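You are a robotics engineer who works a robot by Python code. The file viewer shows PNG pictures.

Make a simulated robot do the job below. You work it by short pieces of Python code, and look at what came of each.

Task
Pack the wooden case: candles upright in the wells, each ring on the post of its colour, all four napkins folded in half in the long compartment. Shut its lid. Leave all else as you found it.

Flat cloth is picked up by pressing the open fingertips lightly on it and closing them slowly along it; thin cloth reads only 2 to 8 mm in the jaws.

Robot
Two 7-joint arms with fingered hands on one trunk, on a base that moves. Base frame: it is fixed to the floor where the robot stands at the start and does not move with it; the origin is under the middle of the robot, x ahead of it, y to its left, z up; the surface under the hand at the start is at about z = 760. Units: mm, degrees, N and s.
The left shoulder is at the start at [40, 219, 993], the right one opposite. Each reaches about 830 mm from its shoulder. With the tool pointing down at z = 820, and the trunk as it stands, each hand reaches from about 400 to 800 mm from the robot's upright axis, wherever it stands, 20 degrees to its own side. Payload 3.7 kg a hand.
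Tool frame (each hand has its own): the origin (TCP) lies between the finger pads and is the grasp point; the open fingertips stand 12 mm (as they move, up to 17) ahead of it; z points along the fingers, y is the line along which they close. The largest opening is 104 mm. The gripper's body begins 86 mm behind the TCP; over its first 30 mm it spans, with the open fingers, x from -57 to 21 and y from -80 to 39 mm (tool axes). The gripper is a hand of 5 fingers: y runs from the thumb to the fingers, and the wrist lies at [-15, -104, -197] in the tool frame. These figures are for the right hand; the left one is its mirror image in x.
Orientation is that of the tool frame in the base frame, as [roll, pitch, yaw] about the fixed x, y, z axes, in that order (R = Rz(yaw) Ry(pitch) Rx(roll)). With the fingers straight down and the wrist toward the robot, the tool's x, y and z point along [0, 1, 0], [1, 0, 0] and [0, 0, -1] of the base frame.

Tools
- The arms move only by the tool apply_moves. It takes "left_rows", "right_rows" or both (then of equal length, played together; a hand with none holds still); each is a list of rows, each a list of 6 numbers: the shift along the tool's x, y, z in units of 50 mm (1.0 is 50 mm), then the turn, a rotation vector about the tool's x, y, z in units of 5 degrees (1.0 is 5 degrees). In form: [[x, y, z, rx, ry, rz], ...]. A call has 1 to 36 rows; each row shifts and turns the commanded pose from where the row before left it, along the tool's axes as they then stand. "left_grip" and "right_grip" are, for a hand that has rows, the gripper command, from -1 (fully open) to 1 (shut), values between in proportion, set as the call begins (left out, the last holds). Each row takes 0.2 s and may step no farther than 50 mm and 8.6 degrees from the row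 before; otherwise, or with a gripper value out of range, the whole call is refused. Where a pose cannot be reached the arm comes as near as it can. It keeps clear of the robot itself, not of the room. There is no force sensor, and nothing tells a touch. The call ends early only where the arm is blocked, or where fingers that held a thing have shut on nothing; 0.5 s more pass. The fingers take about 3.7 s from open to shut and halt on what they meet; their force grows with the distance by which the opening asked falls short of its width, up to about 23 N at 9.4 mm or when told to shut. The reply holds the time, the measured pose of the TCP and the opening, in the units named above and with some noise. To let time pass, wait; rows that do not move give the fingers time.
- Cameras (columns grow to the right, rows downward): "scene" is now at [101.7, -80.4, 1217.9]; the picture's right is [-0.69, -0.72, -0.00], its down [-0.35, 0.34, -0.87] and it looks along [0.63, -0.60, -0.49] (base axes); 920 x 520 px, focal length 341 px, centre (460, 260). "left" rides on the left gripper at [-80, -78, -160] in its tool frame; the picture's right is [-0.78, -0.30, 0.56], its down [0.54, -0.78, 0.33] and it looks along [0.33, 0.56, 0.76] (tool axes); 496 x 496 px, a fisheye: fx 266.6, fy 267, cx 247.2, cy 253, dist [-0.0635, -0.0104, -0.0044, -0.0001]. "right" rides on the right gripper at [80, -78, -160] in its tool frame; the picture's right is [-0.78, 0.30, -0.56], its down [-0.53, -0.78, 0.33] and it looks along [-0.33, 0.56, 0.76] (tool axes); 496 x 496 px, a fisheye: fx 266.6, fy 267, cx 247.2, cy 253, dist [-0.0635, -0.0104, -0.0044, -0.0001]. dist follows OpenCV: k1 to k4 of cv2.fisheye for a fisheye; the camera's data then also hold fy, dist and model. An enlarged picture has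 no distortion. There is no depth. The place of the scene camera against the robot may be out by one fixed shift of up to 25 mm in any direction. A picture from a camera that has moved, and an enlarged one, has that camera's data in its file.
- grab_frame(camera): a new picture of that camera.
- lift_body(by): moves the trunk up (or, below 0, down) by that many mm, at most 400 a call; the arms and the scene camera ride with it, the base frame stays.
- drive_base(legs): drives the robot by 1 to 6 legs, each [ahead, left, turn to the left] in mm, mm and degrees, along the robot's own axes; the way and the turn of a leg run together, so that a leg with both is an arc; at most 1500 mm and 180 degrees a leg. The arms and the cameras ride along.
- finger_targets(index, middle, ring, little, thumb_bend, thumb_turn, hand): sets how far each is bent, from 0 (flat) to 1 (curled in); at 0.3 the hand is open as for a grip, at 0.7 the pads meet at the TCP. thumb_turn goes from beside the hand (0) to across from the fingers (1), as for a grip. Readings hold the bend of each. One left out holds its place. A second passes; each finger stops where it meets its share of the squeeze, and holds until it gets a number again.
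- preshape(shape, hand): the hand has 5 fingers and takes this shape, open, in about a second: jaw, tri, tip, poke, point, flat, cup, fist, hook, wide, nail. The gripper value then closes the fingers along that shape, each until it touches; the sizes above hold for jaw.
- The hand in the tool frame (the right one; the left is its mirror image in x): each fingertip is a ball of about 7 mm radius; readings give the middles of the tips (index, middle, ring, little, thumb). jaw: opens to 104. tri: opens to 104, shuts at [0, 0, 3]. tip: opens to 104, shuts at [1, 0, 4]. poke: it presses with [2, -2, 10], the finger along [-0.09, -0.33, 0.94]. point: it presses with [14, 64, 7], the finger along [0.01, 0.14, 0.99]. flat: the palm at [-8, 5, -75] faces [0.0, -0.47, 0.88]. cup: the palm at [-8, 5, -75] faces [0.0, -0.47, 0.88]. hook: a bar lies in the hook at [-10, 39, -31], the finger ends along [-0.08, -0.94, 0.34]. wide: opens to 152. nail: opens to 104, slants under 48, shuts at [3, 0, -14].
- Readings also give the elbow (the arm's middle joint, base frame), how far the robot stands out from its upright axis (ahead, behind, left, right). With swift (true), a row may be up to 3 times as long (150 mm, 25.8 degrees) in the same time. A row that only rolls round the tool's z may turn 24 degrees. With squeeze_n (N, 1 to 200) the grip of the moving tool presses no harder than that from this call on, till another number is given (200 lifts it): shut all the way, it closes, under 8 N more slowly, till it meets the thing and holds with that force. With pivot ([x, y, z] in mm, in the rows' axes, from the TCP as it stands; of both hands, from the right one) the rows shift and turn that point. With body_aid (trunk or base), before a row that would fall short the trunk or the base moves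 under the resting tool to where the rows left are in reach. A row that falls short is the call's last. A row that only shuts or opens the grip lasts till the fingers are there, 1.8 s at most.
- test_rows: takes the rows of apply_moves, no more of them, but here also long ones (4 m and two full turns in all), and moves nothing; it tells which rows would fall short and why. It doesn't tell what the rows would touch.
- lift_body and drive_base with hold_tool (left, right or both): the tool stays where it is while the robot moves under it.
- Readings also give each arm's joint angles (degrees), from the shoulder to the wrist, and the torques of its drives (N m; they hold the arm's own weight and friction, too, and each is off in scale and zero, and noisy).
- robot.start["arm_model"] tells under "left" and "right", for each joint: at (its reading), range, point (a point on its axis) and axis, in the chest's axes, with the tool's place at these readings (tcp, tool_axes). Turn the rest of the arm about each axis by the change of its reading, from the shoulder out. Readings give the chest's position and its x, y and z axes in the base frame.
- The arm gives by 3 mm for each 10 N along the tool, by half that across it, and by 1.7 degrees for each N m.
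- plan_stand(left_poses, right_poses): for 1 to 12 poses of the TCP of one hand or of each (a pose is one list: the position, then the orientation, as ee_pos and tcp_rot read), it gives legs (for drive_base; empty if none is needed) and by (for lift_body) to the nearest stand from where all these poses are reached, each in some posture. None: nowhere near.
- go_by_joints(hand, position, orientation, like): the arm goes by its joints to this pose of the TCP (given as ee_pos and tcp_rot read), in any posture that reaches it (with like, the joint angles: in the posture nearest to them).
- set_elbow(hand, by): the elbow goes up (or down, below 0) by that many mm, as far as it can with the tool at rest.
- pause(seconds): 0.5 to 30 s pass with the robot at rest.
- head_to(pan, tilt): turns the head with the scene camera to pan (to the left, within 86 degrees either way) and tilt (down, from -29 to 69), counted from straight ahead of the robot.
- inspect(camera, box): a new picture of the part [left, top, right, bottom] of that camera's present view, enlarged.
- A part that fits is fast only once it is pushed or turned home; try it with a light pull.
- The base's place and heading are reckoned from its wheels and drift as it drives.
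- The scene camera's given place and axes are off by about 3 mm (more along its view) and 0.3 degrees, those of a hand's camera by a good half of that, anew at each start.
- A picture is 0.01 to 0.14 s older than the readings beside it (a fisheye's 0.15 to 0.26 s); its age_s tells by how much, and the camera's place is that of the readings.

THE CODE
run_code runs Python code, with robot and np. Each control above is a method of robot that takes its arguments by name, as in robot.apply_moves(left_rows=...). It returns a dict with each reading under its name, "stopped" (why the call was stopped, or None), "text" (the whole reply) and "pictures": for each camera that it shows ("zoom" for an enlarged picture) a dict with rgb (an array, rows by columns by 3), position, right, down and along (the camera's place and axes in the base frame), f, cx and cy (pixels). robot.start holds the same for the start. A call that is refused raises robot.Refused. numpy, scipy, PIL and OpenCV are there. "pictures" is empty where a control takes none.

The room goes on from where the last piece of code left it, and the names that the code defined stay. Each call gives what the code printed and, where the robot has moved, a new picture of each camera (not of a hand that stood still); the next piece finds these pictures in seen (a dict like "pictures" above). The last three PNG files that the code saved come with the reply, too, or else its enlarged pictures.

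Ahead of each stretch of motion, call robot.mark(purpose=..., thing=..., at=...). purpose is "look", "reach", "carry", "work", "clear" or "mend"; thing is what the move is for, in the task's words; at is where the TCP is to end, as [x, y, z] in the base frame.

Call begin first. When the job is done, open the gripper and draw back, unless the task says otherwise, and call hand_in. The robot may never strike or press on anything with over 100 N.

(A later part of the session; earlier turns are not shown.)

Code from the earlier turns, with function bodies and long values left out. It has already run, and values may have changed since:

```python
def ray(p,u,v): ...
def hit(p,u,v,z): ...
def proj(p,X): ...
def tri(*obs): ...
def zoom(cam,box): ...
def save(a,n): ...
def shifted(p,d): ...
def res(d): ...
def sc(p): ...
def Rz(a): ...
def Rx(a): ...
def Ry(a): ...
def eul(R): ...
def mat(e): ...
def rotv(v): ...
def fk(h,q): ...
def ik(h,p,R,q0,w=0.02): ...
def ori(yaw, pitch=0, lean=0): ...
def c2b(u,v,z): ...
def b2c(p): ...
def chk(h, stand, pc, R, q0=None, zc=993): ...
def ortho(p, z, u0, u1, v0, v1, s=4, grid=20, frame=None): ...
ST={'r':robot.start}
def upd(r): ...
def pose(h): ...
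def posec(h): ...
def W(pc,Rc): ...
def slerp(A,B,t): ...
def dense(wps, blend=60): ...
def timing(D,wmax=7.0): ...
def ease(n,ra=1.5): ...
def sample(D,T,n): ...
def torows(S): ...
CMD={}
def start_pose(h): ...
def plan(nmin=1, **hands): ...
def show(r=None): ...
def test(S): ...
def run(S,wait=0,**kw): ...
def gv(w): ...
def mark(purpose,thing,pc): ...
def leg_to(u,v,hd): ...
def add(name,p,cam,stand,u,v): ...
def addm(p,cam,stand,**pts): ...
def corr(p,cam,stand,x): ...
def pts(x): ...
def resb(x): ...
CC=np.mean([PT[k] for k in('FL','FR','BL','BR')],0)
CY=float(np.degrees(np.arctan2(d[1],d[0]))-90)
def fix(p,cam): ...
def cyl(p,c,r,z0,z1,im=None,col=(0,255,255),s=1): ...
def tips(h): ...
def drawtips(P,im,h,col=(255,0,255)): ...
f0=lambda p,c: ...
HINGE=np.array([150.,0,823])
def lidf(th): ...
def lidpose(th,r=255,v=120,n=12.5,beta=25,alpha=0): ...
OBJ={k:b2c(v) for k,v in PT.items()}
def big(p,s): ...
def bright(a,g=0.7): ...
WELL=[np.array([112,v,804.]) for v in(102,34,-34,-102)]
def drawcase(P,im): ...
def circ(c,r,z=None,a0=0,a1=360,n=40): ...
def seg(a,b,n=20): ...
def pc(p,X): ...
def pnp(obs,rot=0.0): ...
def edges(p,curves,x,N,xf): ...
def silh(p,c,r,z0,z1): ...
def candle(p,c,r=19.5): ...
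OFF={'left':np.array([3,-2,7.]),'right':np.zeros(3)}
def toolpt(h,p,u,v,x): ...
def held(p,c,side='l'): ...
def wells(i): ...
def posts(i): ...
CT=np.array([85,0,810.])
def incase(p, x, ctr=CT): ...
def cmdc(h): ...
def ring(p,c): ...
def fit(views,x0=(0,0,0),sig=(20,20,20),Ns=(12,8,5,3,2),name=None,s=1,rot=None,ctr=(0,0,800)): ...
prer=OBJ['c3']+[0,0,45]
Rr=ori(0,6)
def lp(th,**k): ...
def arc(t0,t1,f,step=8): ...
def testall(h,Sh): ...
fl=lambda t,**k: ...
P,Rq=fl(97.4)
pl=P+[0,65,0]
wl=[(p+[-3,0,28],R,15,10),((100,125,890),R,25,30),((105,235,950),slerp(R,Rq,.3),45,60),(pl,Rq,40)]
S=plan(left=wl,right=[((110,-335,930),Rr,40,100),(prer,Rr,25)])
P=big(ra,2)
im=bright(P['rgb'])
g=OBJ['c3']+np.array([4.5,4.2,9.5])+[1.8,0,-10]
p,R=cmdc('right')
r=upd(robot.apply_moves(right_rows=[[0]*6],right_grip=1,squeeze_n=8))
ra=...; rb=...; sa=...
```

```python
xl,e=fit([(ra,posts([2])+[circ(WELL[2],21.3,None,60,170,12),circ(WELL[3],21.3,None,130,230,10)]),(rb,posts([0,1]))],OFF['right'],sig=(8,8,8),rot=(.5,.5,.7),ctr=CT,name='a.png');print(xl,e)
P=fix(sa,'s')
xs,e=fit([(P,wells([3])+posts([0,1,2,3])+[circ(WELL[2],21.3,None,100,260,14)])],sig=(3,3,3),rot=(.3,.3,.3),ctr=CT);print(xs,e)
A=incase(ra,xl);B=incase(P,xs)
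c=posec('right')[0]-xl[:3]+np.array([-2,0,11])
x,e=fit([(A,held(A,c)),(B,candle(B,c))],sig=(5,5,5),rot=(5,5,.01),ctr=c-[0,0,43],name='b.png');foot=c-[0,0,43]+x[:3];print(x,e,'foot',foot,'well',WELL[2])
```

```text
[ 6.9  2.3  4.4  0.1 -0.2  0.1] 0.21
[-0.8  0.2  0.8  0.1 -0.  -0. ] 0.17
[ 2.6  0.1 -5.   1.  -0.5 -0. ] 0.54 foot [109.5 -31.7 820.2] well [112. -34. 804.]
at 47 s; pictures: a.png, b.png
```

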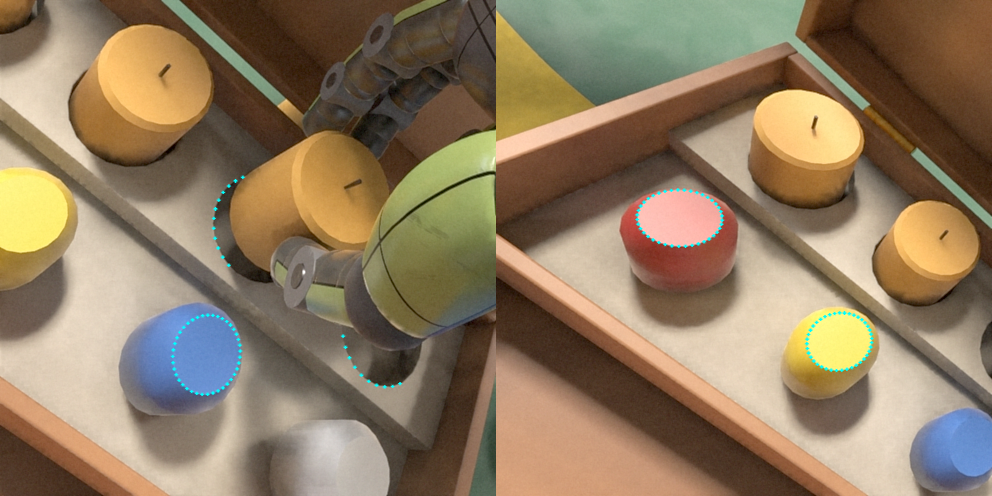

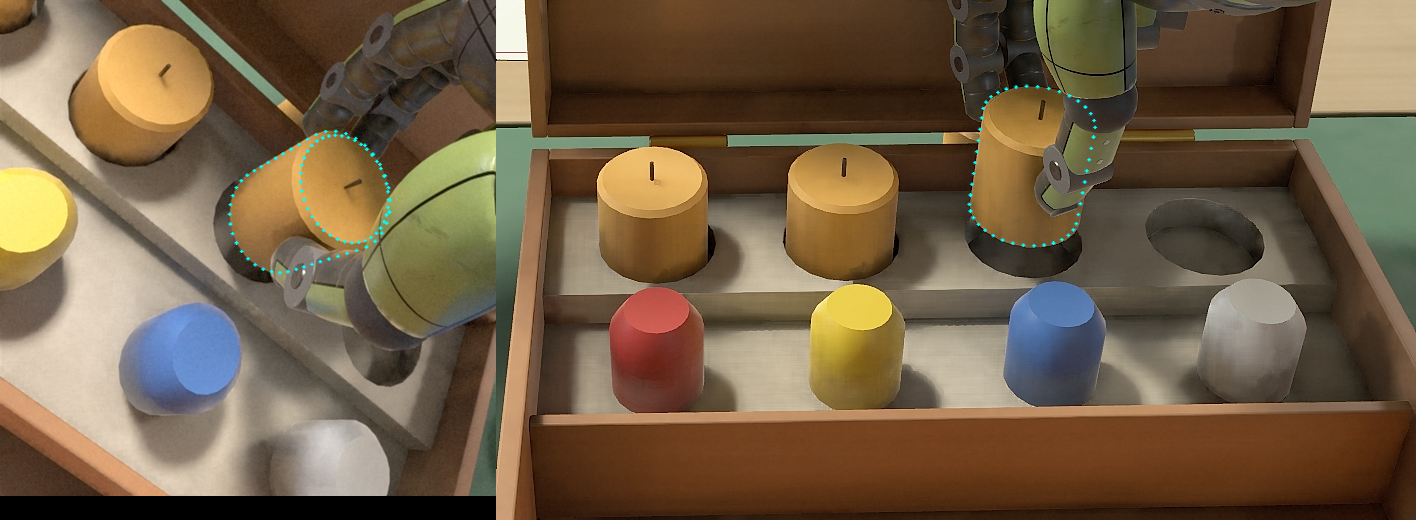

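```python
p,R=cmdc('right');p1=p+[2.4,-2.2,-9];p2=p+[2.4,-2.2,-24]
mark('carry','candle',p2)
run(plan(right=[(p1,R,8,4),(p2,R,6)]))
ra=zoom('right',[126,220,306,400]);sa=zoom('scene',[480,275,580,335]);la=zoom('left',[200,200,400,400])
```

```text
right err [-1.2  0.9  1.3] ang 0.3
at 49 s; pictures: scene, right, 156_zoom.png, 157_zoom.png, 158_zoom.png
```

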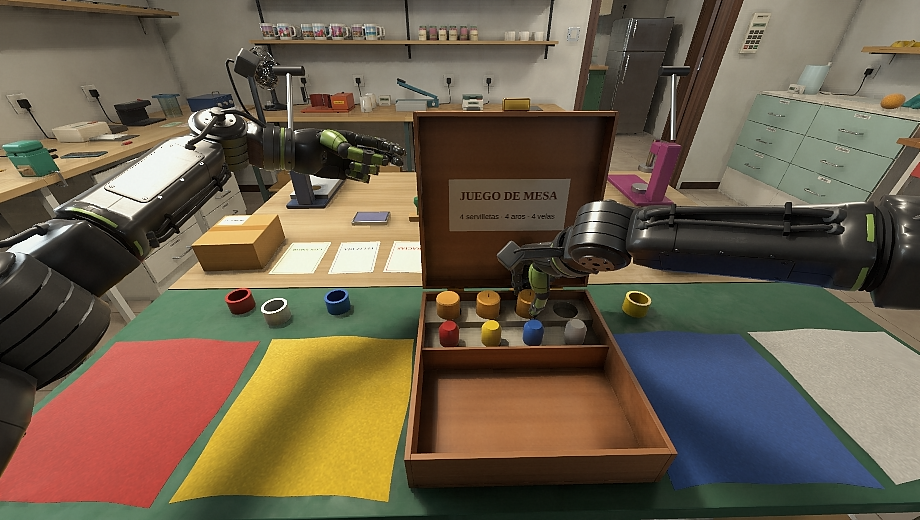

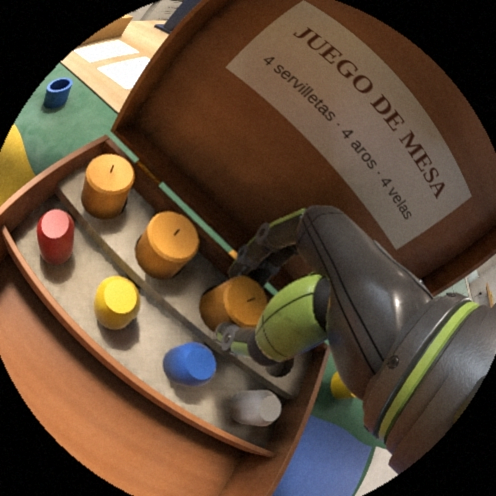

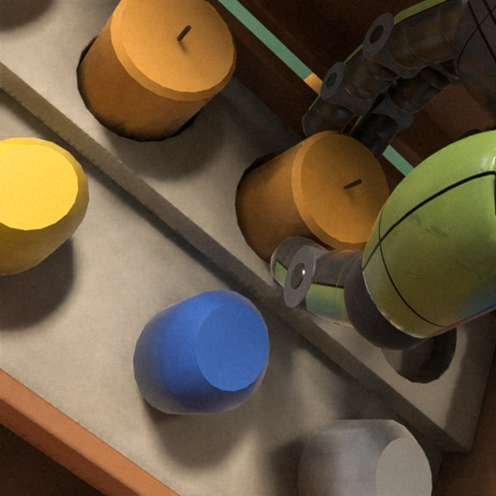

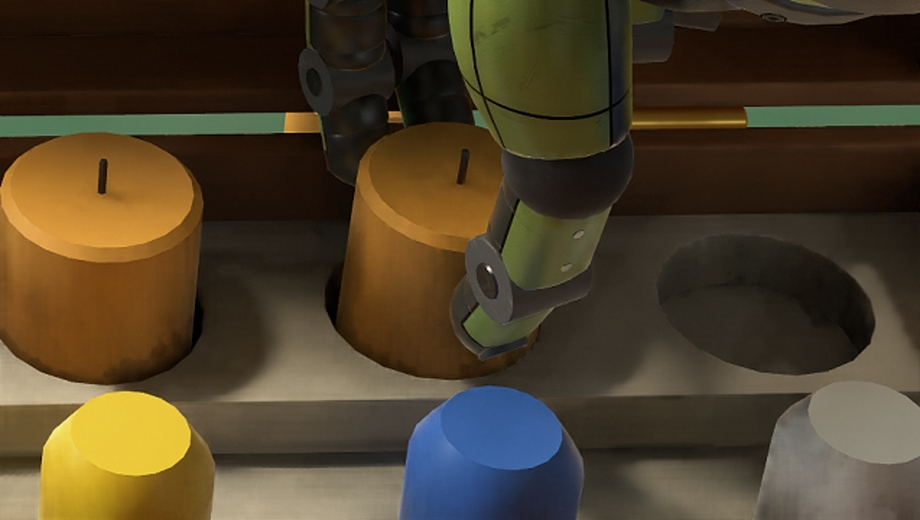

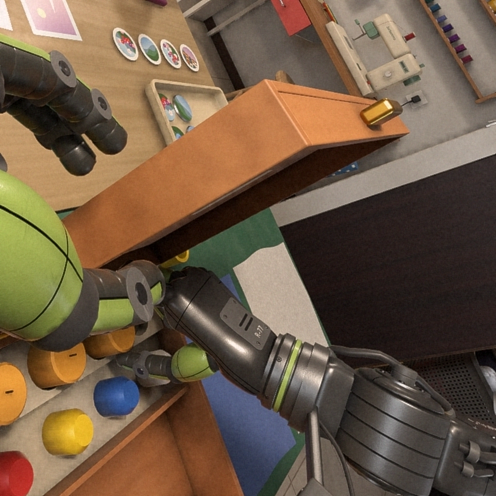

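```python
def hitv(p,u,v,vv):
    o,d=ray(p,u,v);o=b2c(o);d=Rz(-CY)@d;return o+d*(vv-o[1])/d[1]
def tolid(X,th=97.4):
    er,ev,en=lidf(th);d=X-HINGE;return np.array([d@er,d@ev,d@en])
for vv in(146,149):
    for n,(u,v) in dict(outTL=(265,79),rimTL=(305,146),outmid=(62,222),rimmid=(105,268)).items():
        X=hitv(la,u,v,vv);print(vv,n,X,tolid(X))
print(tolid(hitv(la,409,133,-152)))
print(tolid(b2c(tips('left')[0])),tolid(b2c(tips('left')[4])))
sb_=zoom('scene',[370,100,460,180]);P=fix(sb_,'s');im=bright(P['rgb']);drawtips(P,im,'left');save(im,'a.png')
print(tolid(b2c(hit(P,440,80,1114))))
```

```text
146 outTL [ 221.9  146.  1117.6] [301.4 146.   33.3]
146 rimTL [ 191.6  146.  1120. ] [299.9 146.    3. ]
146 outmid [205.4 146.  988.4] [171.1 146.   33.6]
146 rimmid [ 175.6  146.  1006.2] [184.9 146.    1.7]
149 outTL [ 221.2  149.  1118.5] [302.2 149.   32.5]
149 rimTL [ 191.4  149.  1120.8] [300.6 149.    2.7]
149 outmid [204.9 149.  991.2] [173.9 149.   32.8]
149 rimmid [ 175.6  149.  1008.7] [187.5 149.    1.4]
[ 301.6 -152.     0.6]
[241.9 174.9  43.3] [236.7 192.7 -13.7]
[294.3 151.9   6.9]
at 49 s; pictures: a.png
```

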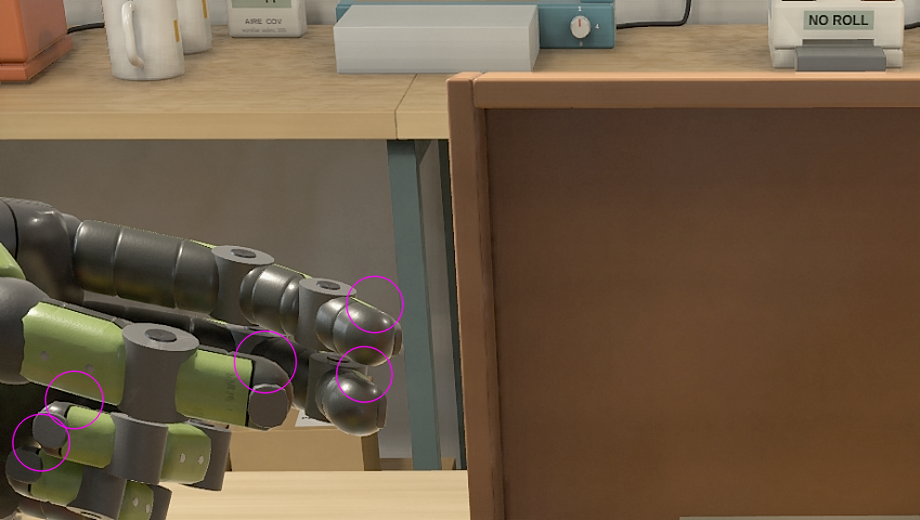

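```python
p,R=cmdc('right')
Rw=ori(80,6);pw=np.array([120,-250,915.])
mark('clear','candle',pw)
upd(robot.apply_moves(right_rows=[[0]*6],right_grip=gv(44)))
S=plan(right=[(p+[-3,0,28],R,15,10),((95,-70,892),R,25,30),((85,-190,910),ori(35,6),40,50),(pw,Rw,35)])
test(S);run(S);show()
q=ST['r']['right_joint angles']
for su in(-473,-455,-440):
    for o in((88,6,0),(85,6,-3),(80,6,-5)):
        a=chk('right',(su,101.6,-1.3),(198,-37,800),ori(*o),q);print(su,o,a[0].round(),a[1],a[2].round(),a[3].round())
sa=zoom('scene',[415,260,610,370])
```

```text
15 rows: right hand would fall short: row 15 (row 15: joint 4 at its end (1 is at the shoulder); short by 3.0 mm and 1.0 degrees; the last pose is in reach with the trunk moved by 50.0 mm; with body_aid the robot looks for a place from which the rows are in reach)
right fingertips at the last pose, as now bent (base frame): [[625.0, -690.0, 915.0], [641.0, -697.0, 916.0], [643.0, -741.0, 974.0], [654.0, -746.0, 980.0], [614.0, -749.0, 910.0]]
right err [-2.2  3.4  1.7] ang 1.2
left [ 196.5  187.3 1054.6] z [-0.28, -0.94, -0.17] w 43.1 q [95.0, 26.0, -73.0, 37.0, -36.0, 64.0, -154.0] el [-134.  438. 1023.]
right [ 117.8 -246.6  916.7] z [0.02, 0.1, -0.99] w 44.0 q [102.0, 24.0, -94.0, 2.0, 134.0, -106.0, -92.0] el [-150. -236. 1051.]
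t 54.2 base [-473.1  101.6] -1.3 chest z 991.9
-473 (88, 6, 0) [ 89.   6. -86.   7. 129. -83. -90.] 24.7 [-121. -139.  990.] [ 172. -160.  986.]
-473 (85, 6, -3) [ 89.   6. -88.   7. 131. -81. -89.] 13.5 [-121. -139.  990.] [ 172. -160.  986.]
-473 (80, 6, -5) [ 89.   6. -92.   7. 134. -78. -86.] 1.7 [-121. -138.  990.] [ 172. -159.  986.]
-455 (88, 6, 0) [ 89.   6. -88.   7. 131. -86. -90.] 12.8 [-103. -139.  990.] [ 190. -161.  986.]
-455 (85, 6, -3) [ 89.   7. -92.   7. 135. -83. -89.] 1.5 [-103. -140.  990.] [ 190. -161.  986.]
-455 (80, 6, -5) [ 90.  19. -94.  33. 133. -69. -77.] 0.0 [-115. -206.  994.] [ 174. -159.  986.]
-440 (88, 6, 0) [ 89.   7. -92.   7. 135. -88. -90.] 2.8 [ -88. -140.  990.] [ 204. -162.  985.]
-440 (85, 6, -3) [ 90.  18. -93.  31. 134. -75. -80.] 0.0 [ -99. -201.  993.] [ 192. -161.  986.]
-440 (80, 6, -5) [ 91.  24. -94.  44. 132. -65. -72.] 0.0 [-110. -233.  996.] [ 174. -159.  986.]
at 54 s; pictures: scene, right, 164_zoom.png
```

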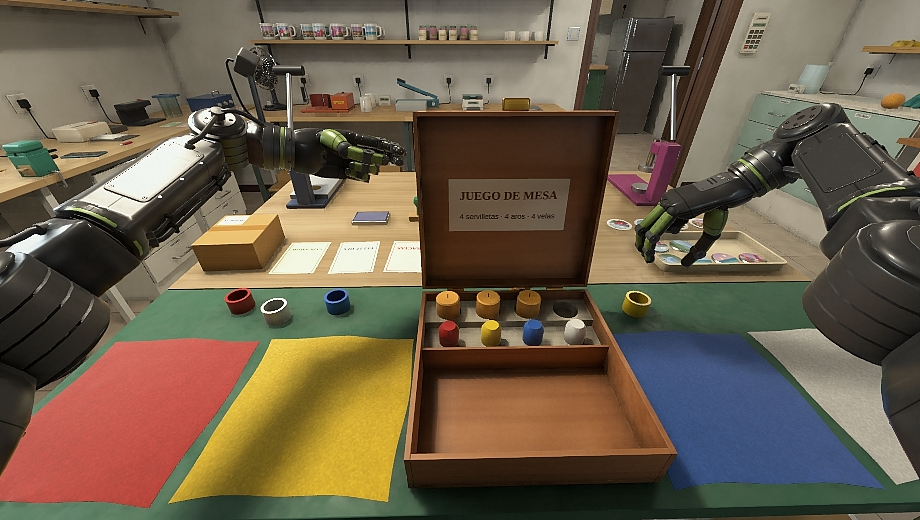

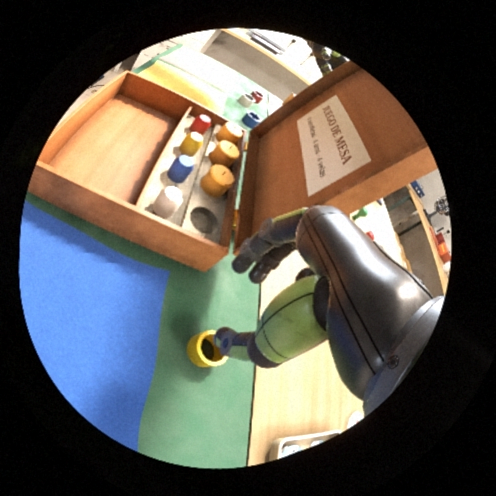

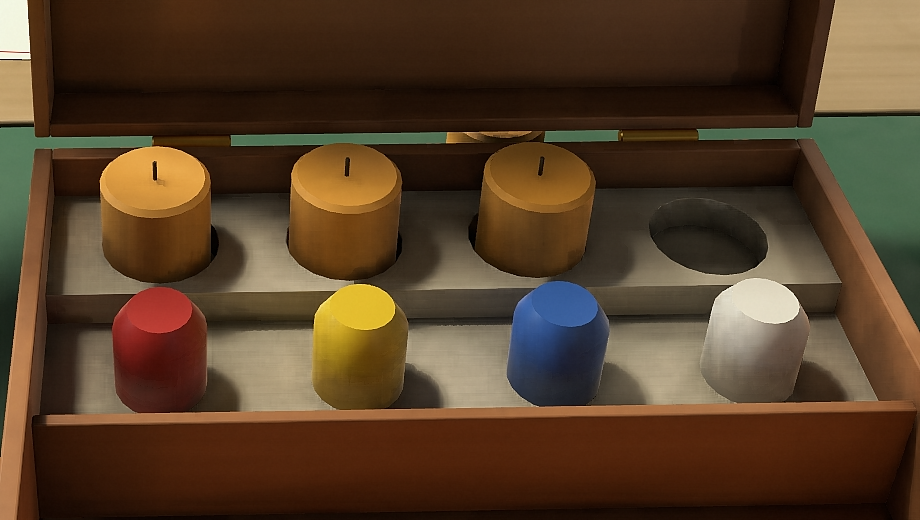

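```python
mark('reach','candle',pw)
r=upd(robot.drive_base(legs=[leg_to(-443,101.6,3.5)],hold_tool='both'));CMD.clear();show();print(r['text'][:200])
sa=zoom('scene',[440,260,660,385])
```

```text
left [ 195.7  187.  1055.2] z [-0.28, -0.94, -0.17] w 43.1 q [95.0, 27.0, -73.0, 37.0, -36.0, 64.0, -153.0] el [-134.  438. 1024.]
right [ 116.7 -247.5  916.7] z [0.02, 0.1, -0.99] w 44.0 q [102.0, 24.0, -94.0, 1.0, 134.0, -107.0, -92.0] el [-149. -234. 1051.]
t 54.8 base [-473.1  101.6] -1.3 chest z 991.9
t: 54.8
left_ee_pos: [764.6, -300.1, 1055.2]
left_tcp_rot: [-133.4, 75.9, 112.2]
left_width: 43.1
left_shape: tri
left_bend: [0.53, 0.53, 0.95, 0.96, 0.54, 1.0]
left_fingertips: [[-8.9, 29.2, 3.8], [8
at 55 s; pictures: scene, 167_zoom.png
```

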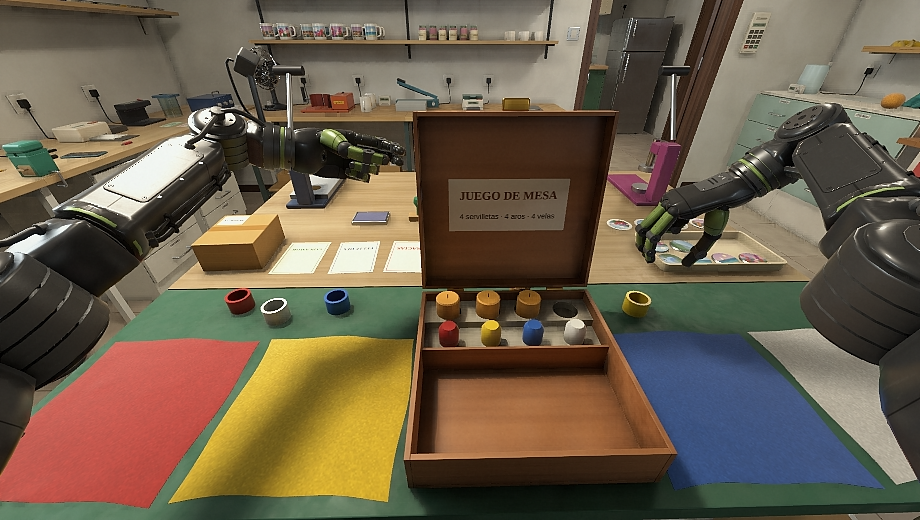

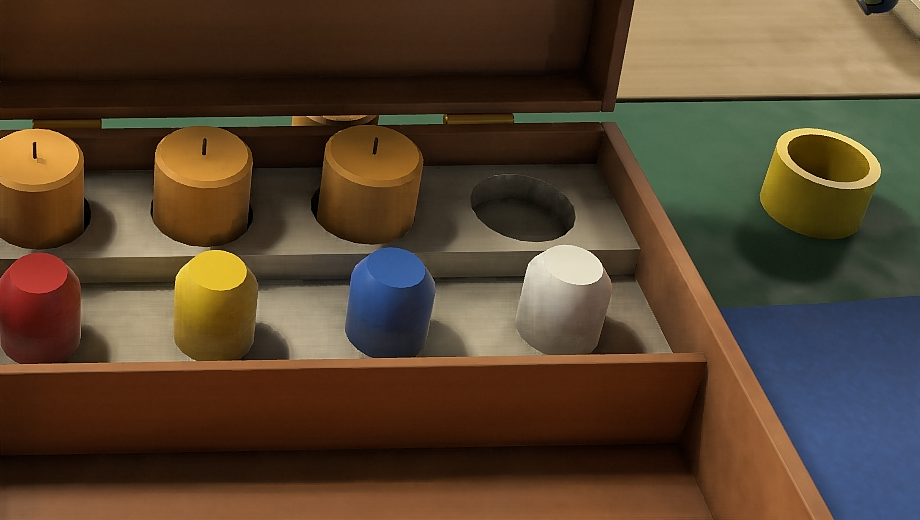

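```python
print(r['text'][-900:]);print(r['stopped'])
x=robot.grab_frame(camera='right')
```

```text
: [95.0, 26.6, -73.3, 37.2, -36.3, 64.2, -153.3]
left_joint torques: [19.58, -0.46, 4.53, 1.32, 0.79, -0.56, -0.04]
left_elbow: [475.1, -2.9, 1023.8]
right_ee_pos: [622.3, -718.2, 916.7]
right_tcp_rot: [173.9, 0.0, 160.3]
right_width: 44.0
right_shape: tri
right_bend: [0.53, 0.53, 0.95, 0.96, 0.53, 1.0]
right_fingertips: [[9.4, 29.9, 4.7], [-8.2, 28.9, 4.6], [-25.4, -7.1, -54.6], [-35.7, -7.6, -61.9], [0.7, -29.3, 3.9]]
right_joint angles: [101.5, 23.9, -94.2, 1.2, 133.7, -106.6, -92.5]
right_joint torques: [16.42, -2.43, 1.21, -0.12, 0.67, -0.05, 0.06]
right_elbow: [361.1, -666.0, 1050.8]
trunk travel left (down, up): [-229.0, 242.0]
robot x, y, heading: [90.5, -285.9, -9.8]
stands out: [740.0, 420.0, 410.0, 520.0]
chest position: [92.6, -285.9, 991.9]
chest axes: [[0.9852, -0.1716, -0.0029], [0.1716, 0.9852, 0.0003], [0.0028, -0.0008, 1.0]]
head pan, tilt: [-0.1, 32.9]
cut short: leg 1
None
at 55 s; pictures: none, as the robot has not moved
```

```python
mark('reach','candle',(170,-228,917))
r=upd(robot.drive_base(legs=[leg_to(-443,80,2.7)],hold_tool='left'));CMD.clear();show();print(r['text'][-60:])
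sa=zoom('scene',[440,260,660,385]);x=robot.grab_frame(camera='right');save(x['pictures']['right']['rgb'],'a.png');save(sa['rgb'],'b.png')
```

```text
left [ 195.3  186.  1055.2] z [-0.29, -0.94, -0.17] w 43.1 q [94.0, 28.0, -73.0, 45.0, -36.0, 63.0, -152.0] el [-133.  446. 1019.]
right [ 169.3 -227.7  916.5] z [0.01, 0.11, -0.99] w 44.0 q [102.0, 24.0, -94.0, 1.0, 134.0, -107.0, -93.0] el [ -97. -233. 1051.]
t 56.5 base [-444.1   79.7] 2.7 chest z 992.0
0.0004], [0.003, -0.0008, 1.0]]
head pan, tilt: [-0.1, 32.9]
at 56 s; pictures: scene, right, a.png, b.png
```

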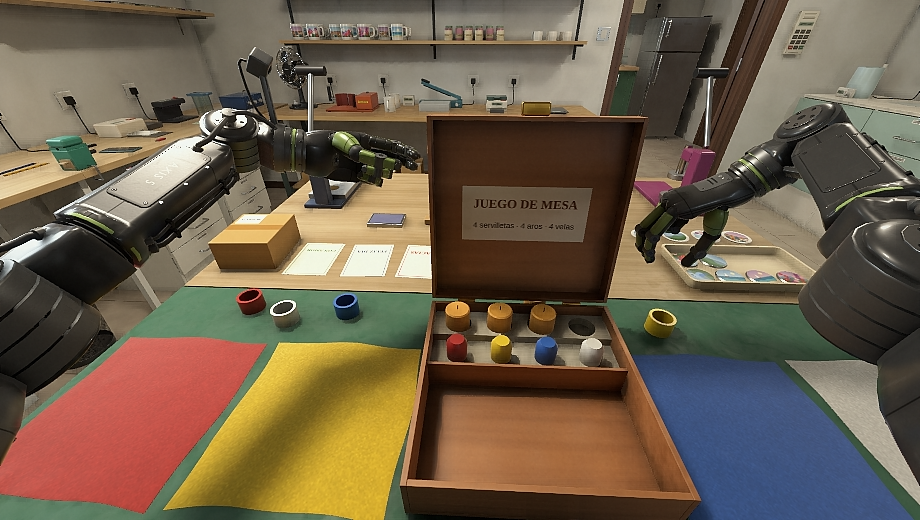

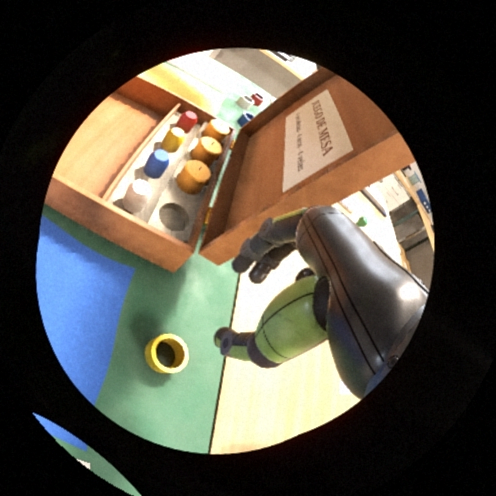

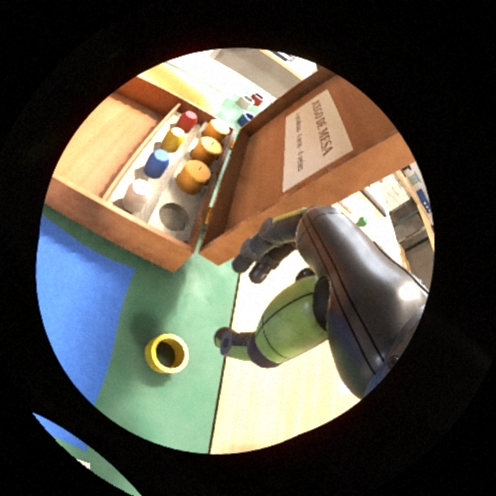

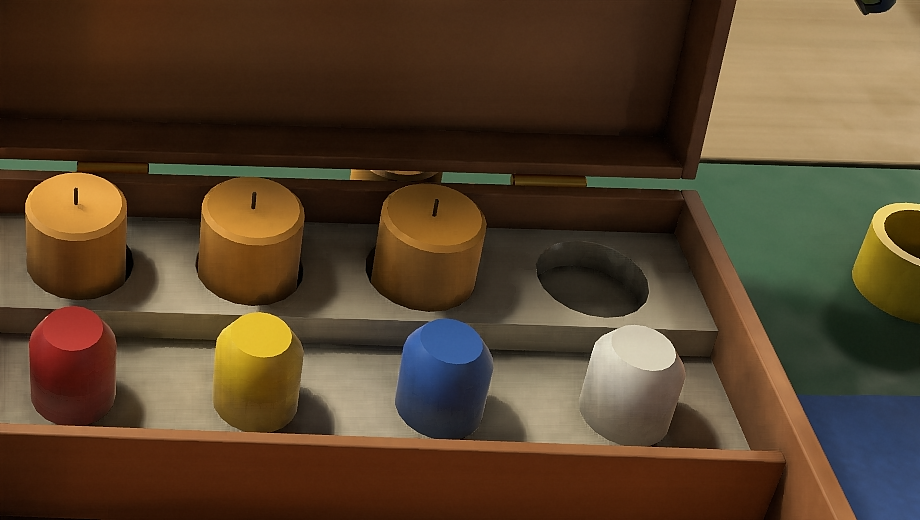

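```python
XS0=np.array([-.8,.2,.7])
def rim(parts='lrf'):
    o=[]
    if 'l' in parts:o+=[seg((-140,149.6,822),(140,149.6,822)),seg((-135,143.6,822),(20,143.6,822),10)]
    if 'r' in parts:o+=[seg((-140,-149.6,822),(140,-149.6,822)),seg((-135,-143.6,822),(20,-143.6,822),10)]
    if 'f' in parts:o+=[seg((-141,-140,822),(-141,140,822))]
    return o
def reloc(views,name='a.png',apply=True,Ns=(12,8,5,3,2),x0=None):
    global CC,CY
    x,e=fit(views,XS0 if x0 is None else x0,sig=(15,15,1),rot=(.15,.15,1.5),ctr=(0,0,820),name=name,Ns=Ns);print('reloc',np.round(x,2).tolist(),e)
    if apply:
        d=x[:3]-XS0;d[2]=0;CC=CC+Rz(CY)@d;CY=CY+x[5]
    return x
sb_=zoom('scene',[380,280,720,520]);P=fix(sa,'s');Q=fix(sb_,'s')
reloc([(P,wells([3])+posts([0,1,2,3])),(Q,rim())])
show()
fl=lambda t,**k:lp(t,**{**dict(r=230,v=120,n=15.5,alpha=np.interp(t,[18,97.4],[31,12]),beta=np.interp(t,[18,97.4],[20,15])),**k})
S2=plan(left=[(*fl(97.4),30,0)]+arc(97.4,12,fl));print(testall('left',S2['left']))
S2=plan(left=[(*fl(97.4),30,0)]+arc(97.4,14,fl)+arc(14,97.4,fl));print(testall('left',S2['left']))
```

```text
reloc [-0.15, 0.7, 0.55, 0.02, 0.01, -0.03] 0.21
left [ 194.6  185.5 1055.2] z [-0.29, -0.94, -0.17] w 43.1 q [94.0, 28.0, -73.0, 45.0, -36.0, 63.0, -152.0] el [-134.  446. 1019.]
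right [ 168.7 -228.1  916.5] z [0.01, 0.11, -0.99] w 44.0 q [102.0, 24.0, -94.0, 1.0, 134.0, -107.0, -93.0] el [ -98. -233. 1051.]
t 56.5 base [-444.8   79. ] 2.7 chest z 992.0
every row is in reach
every row is in reach
at 56 s; pictures: scene, a.png
```

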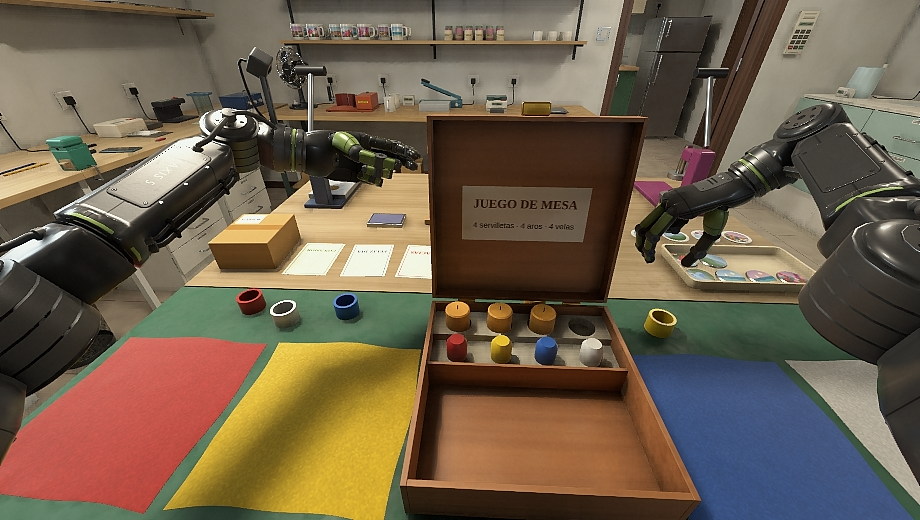

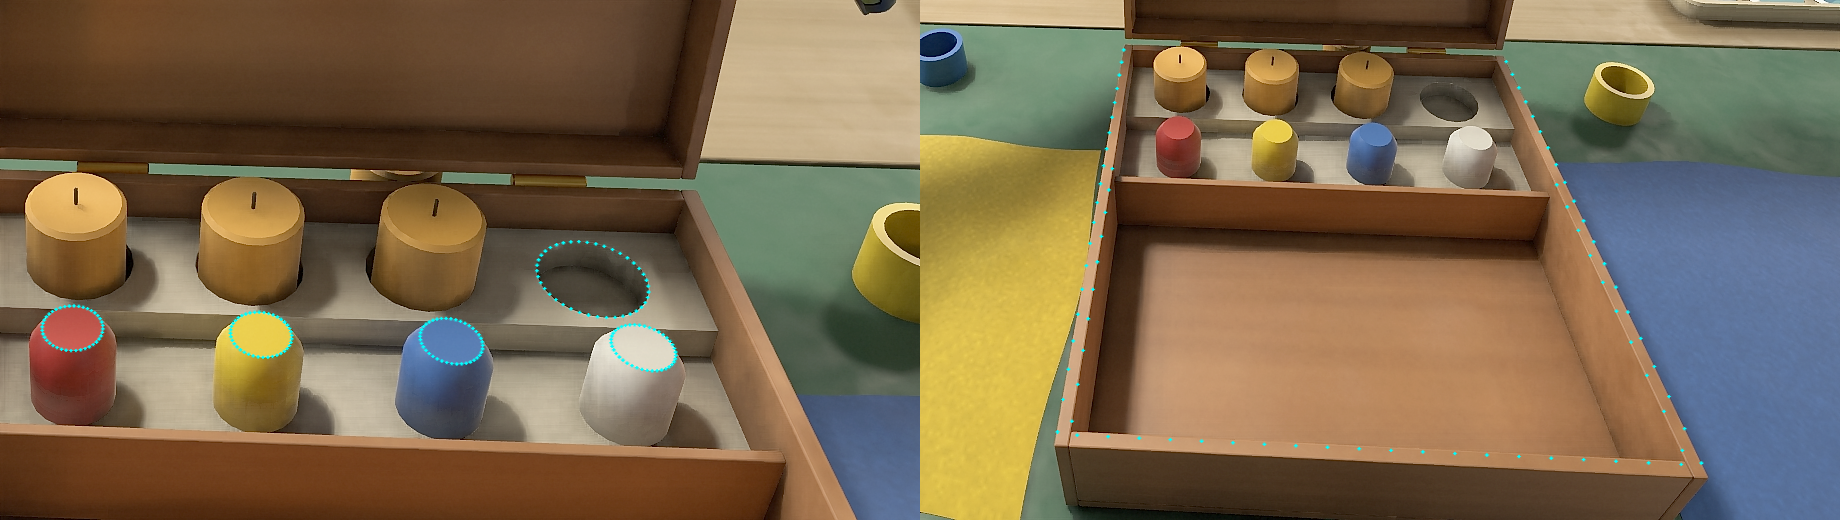

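```python
fl=lambda t,**k:lp(t,**{**dict(r=230,v=124,n=15.5,alpha=np.interp(t,[18,97.4],[31,12]),beta=np.interp(t,[18,97.4],[20,15])),**k})
P,R=fl(97.4);mark('reach','lid',P)
S=plan(left=[(P+[0,40,0],R,12,10),(P,R,14)])
run(S,left_grip=gv(50))
la=zoom('left',[190,200,350,380]);print([tolid(b2c(t)) for t in tips('left')])
sa=zoom('scene',[340,110,500,200])
```

```text
left err [-0.1 -0.1  0.2] ang 0.3
[array([241.7, 108.1,  48.8]), array([225. , 111.4,  48.6]), array([222.7, 180.8,  26.5]), array([212.4, 190.6,  27.9]), array([237. , 127.9, -14.1])]
at 58 s; pictures: scene, left, 179_zoom.png, 180_zoom.png
```

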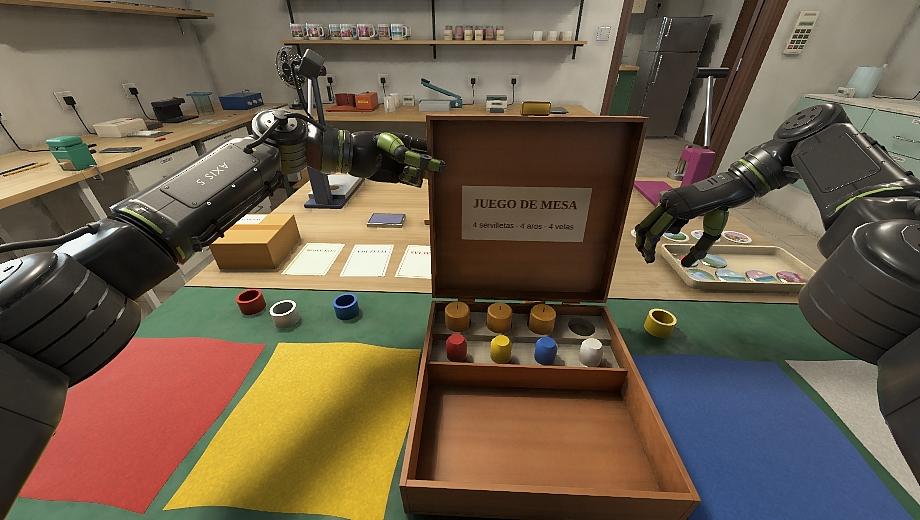

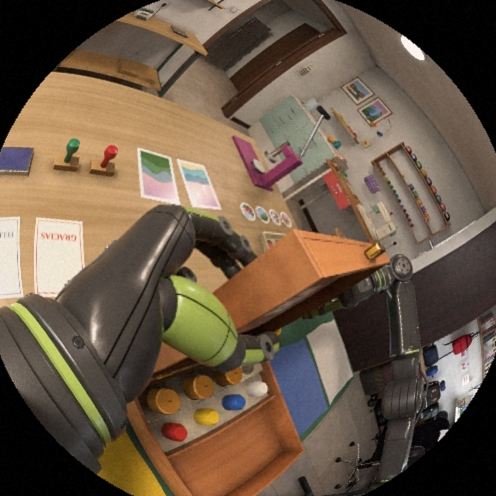

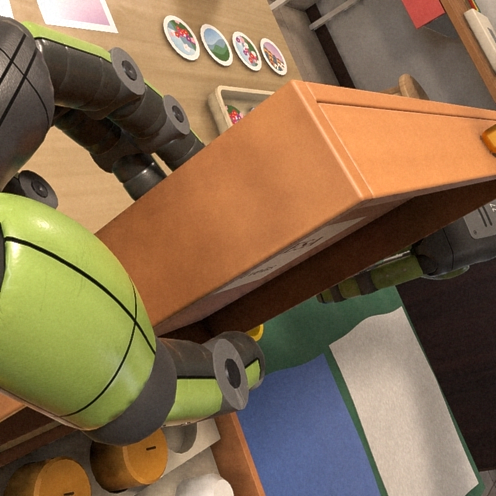

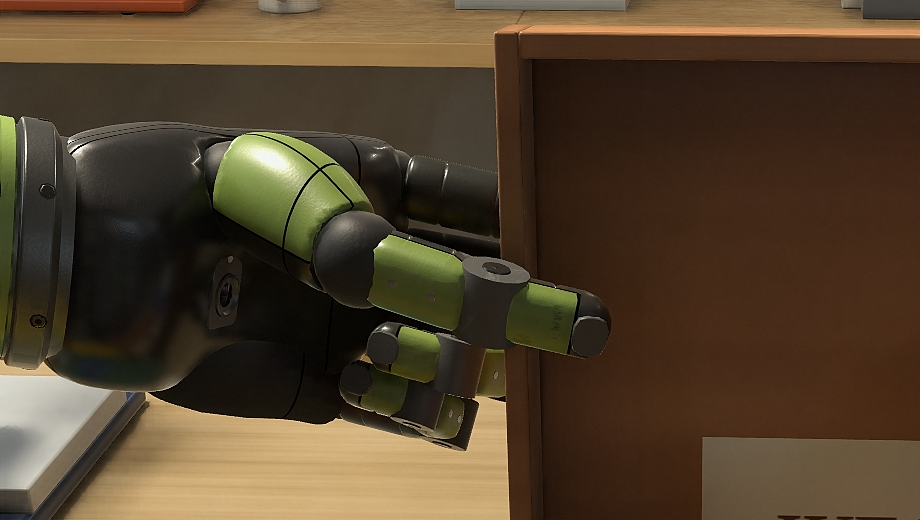

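```python
def lidrun(t0,t1,grip=None,deg_per_row=4.0,**k):
    n=int(np.ceil(abs(t1-t0)/deg_per_row+1.5));S={'left':[W(*fl(t0+(t1-t0)*s,**k)) for s in ease(n)]};S['left'][0]=start_pose('left')
    t=testall('left',S['left'])
    if 'short' in t: print(t);return
    return run(S,**({} if grip is None else dict(left_grip=gv(grip))))
mark('work','lid',fl(68)[0])
r=lidrun(97.4,68,grip=40,deg_per_row=3);show();print(r['left_joint torques'])
la=zoom('left',[190,200,350,380]);print([tolid(b2c(t),68) for t in tips('left')])
```

```text
left err [-0.1 -0.5 -0.1] ang 0.2
left [  82.1  121.5 1047. ] z [-0.15, -0.91, -0.4] w 38.8 q [92.0, 46.0, -75.0, 94.0, -52.0, 30.0, -152.0] el [-190.  525. 1005.]
right [ 168.3 -228.   916.5] z [0.01, 0.11, -0.99] w 44.0 q [102.0, 24.0, -94.0, 2.0, 134.0, -106.0, -92.0] el [ -98. -236. 1050.]
t 61.1 base [-444.8   78.9] 2.7 chest z 991.5
[14.56, -0.49, 7.57, -0.72, 0.34, -0.91, -0.1]
[array([237.9, 108.1,  45.5]), array([222.4, 112.3,  45.6]), array([227.2, 181.3,  30.2]), array([219.2, 192.5,  31.1]), array([234.2, 126.5,  -6.3])]
at 61 s; pictures: scene, left, 184_zoom.png
```

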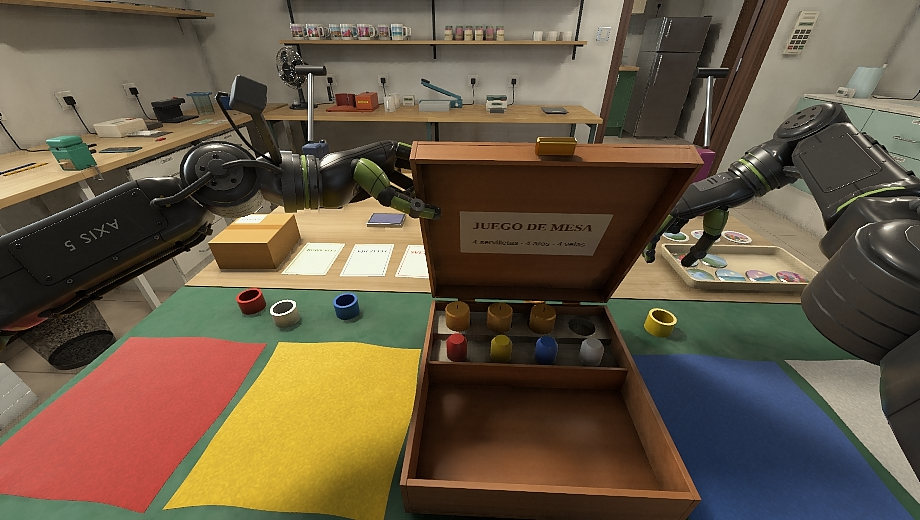

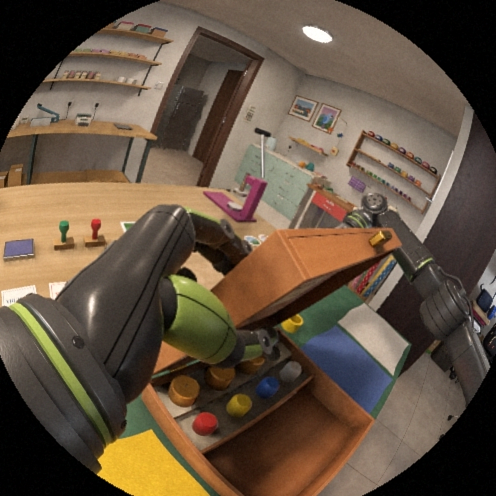

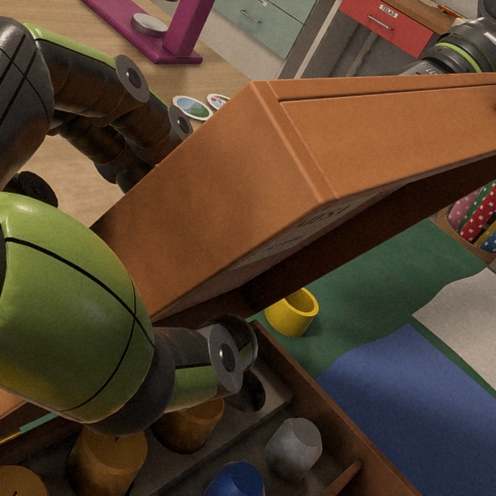

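```python
for n,(u,v) in dict(outTL=(251,81),rimTL=(322,205),outmid=(92,226),rimmid=(156,319)).items():
    X=hitv(la,u,v,148);print(n,X,tolid(X,68))
x=robot.inspect(camera='scene',box=[380,120,720,330])
```

```text
outTL [  74.4  148.  1114. ] [298.1 148.   38.9]
rimTL [  46.1  148.  1102.1] [297.7 148.    8.2]
outmid [  99.9  148.  1049.6] [228.9 148.   38.4]
rimmid [  67.6  148.  1045.3] [237.  148.    6.9]
at 61 s; pictures: 186_zoom.png
```

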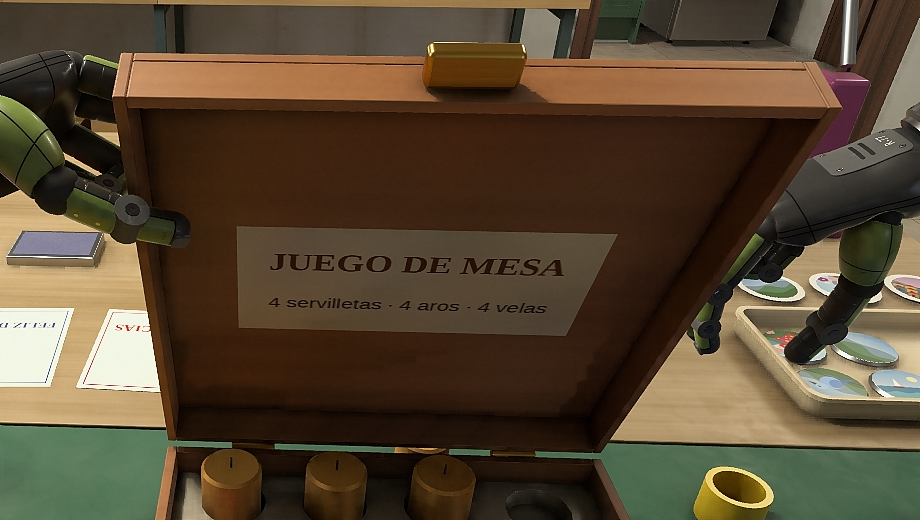

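```python
mark('work','lid',fl(13)[0])
r=lidrun(68,13,deg_per_row=4.5);show();print(r['left_joint torques'])
la=zoom('left',[190,200,350,380]);print([tolid(b2c(t),13) for t in tips('left')]);sa=zoom('scene',[470,230,650,330])
```

```text
left err [-0.5 -0.6  0.1] ang 0.2
left [-67.1 121.4 894.9] z [0.4, -0.81, -0.44] w 39.7 q [22.0, 53.0, -38.0, 137.0, -141.0, 7.0, -149.0] el [-336.  551.  814.]
right [ 167.7 -227.5  916.5] z [0.01, 0.1, -0.99] w 44.0 q [102.0, 24.0, -94.0, 2.0, 134.0, -106.0, -92.0] el [ -98. -236. 1050.]
t 65.8 base [-444.8   78.9] 2.7 chest z 991.4
[7.76, 3.88, 5.11, 3.96, -0.11, -1.32, 0.01]
[array([228.8, 106.1,  45.1]), array([214.5, 113.5,  45.1]), array([234.1, 180.6,  33.4]), array([228.6, 193.2,  34.8]), array([230.7, 128. ,  -6.8])]
at 66 s; pictures: scene, left, 189_zoom.png, 190_zoom.png
```

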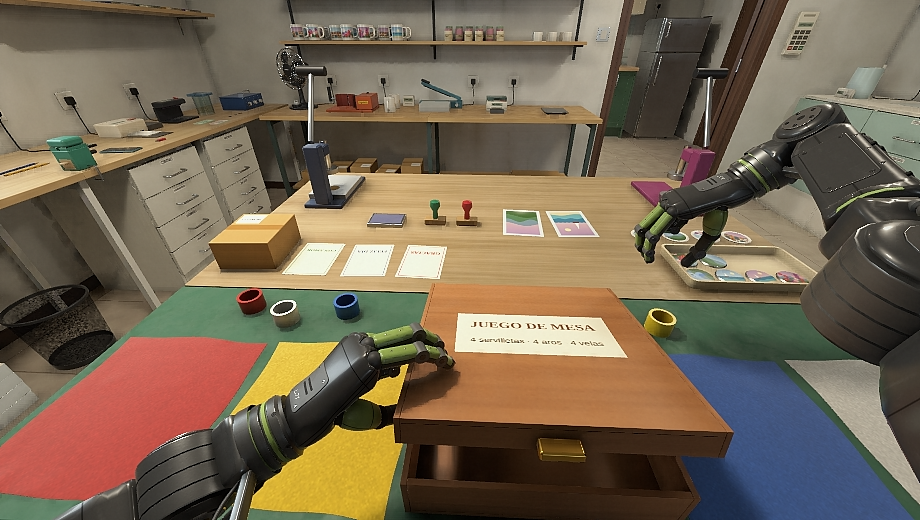

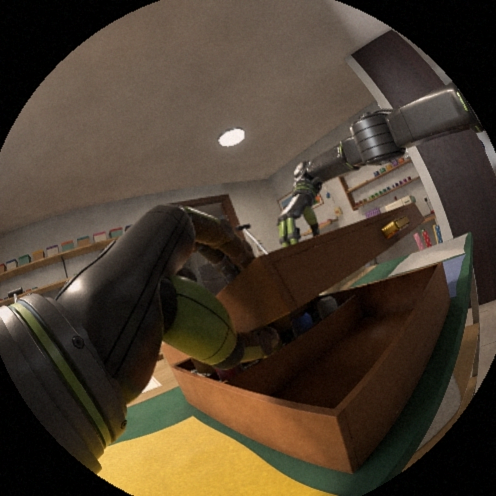

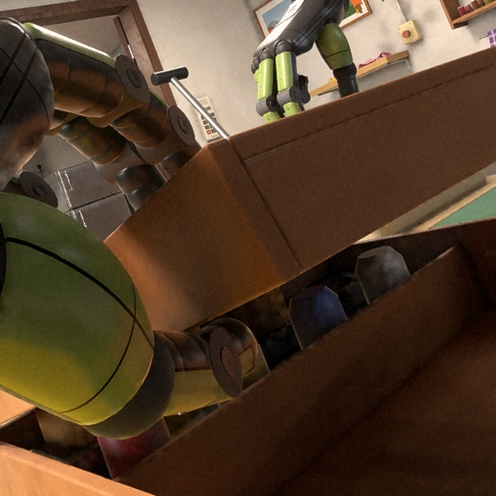

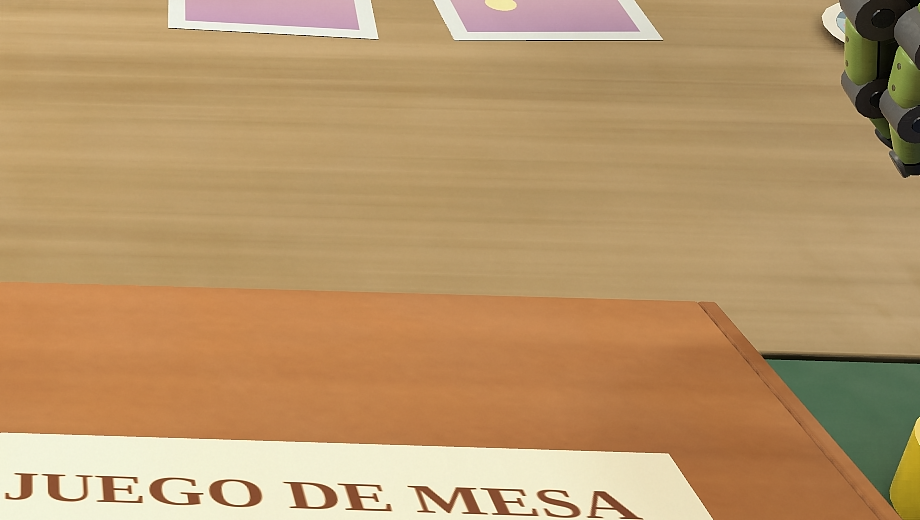

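```python
def go(wait=0,nmin=1,**kw):
    hands={h:kw.pop(h) for h in('left','right') if h in kw}
    S=plan(nmin,**hands);t=robot.test_rows(**{h+'_rows':torows(s) for h,s in S.items()})['text']
    if 'short' in t: print('NOT RUN',t[:500]);raise RuntimeError('short')
    return run(S,wait,**kw)
c4=np.array([191,-39,802.]);Rg=ori(84,6,-3)
pre=c4+[8,2,52];g=c4+[7,2,-3]
S=plan(right=[((190,-120,895),Rg,30,50),(pre,Rg,20),(g,Rg,20)]);test(S)
mark('reach','candle',pre)
go(right=[((192,-110,895),Rg,30,50),(pre,Rg,20)],right_grip=gv(58));show()
ra=zoom('right',[126,220,306,400])
```

```text
13 rows: every row is in reach
right fingertips at the last pose, as now bent (base frame): [[734.0, -492.0, 798.0], [751.0, -496.0, 799.0], [754.0, -541.0, 855.0], [763.0, -545.0, 862.0], [727.0, -551.0, 793.0]]
right err [ 1.  -0.6  1. ] ang 0.0
left [-67.3 121.8 894.9] z [0.4, -0.81, -0.44] w 38.1 q [22.0, 53.0, -38.0, 137.0, -142.0, 7.0, -149.0] el [-336.  551.  814.]
right [200.  -37.6 855. ] z [0.06, 0.1, -0.99] w 56.1 q [95.0, 24.0, -91.0, 39.0, 131.0, -75.0, -71.0] el [ -93. -235. 1020.]
t 69.4 base [-444.8   78.9] 2.7 chest z 992.0
at 69 s; pictures: scene, right, 195_zoom.png
```

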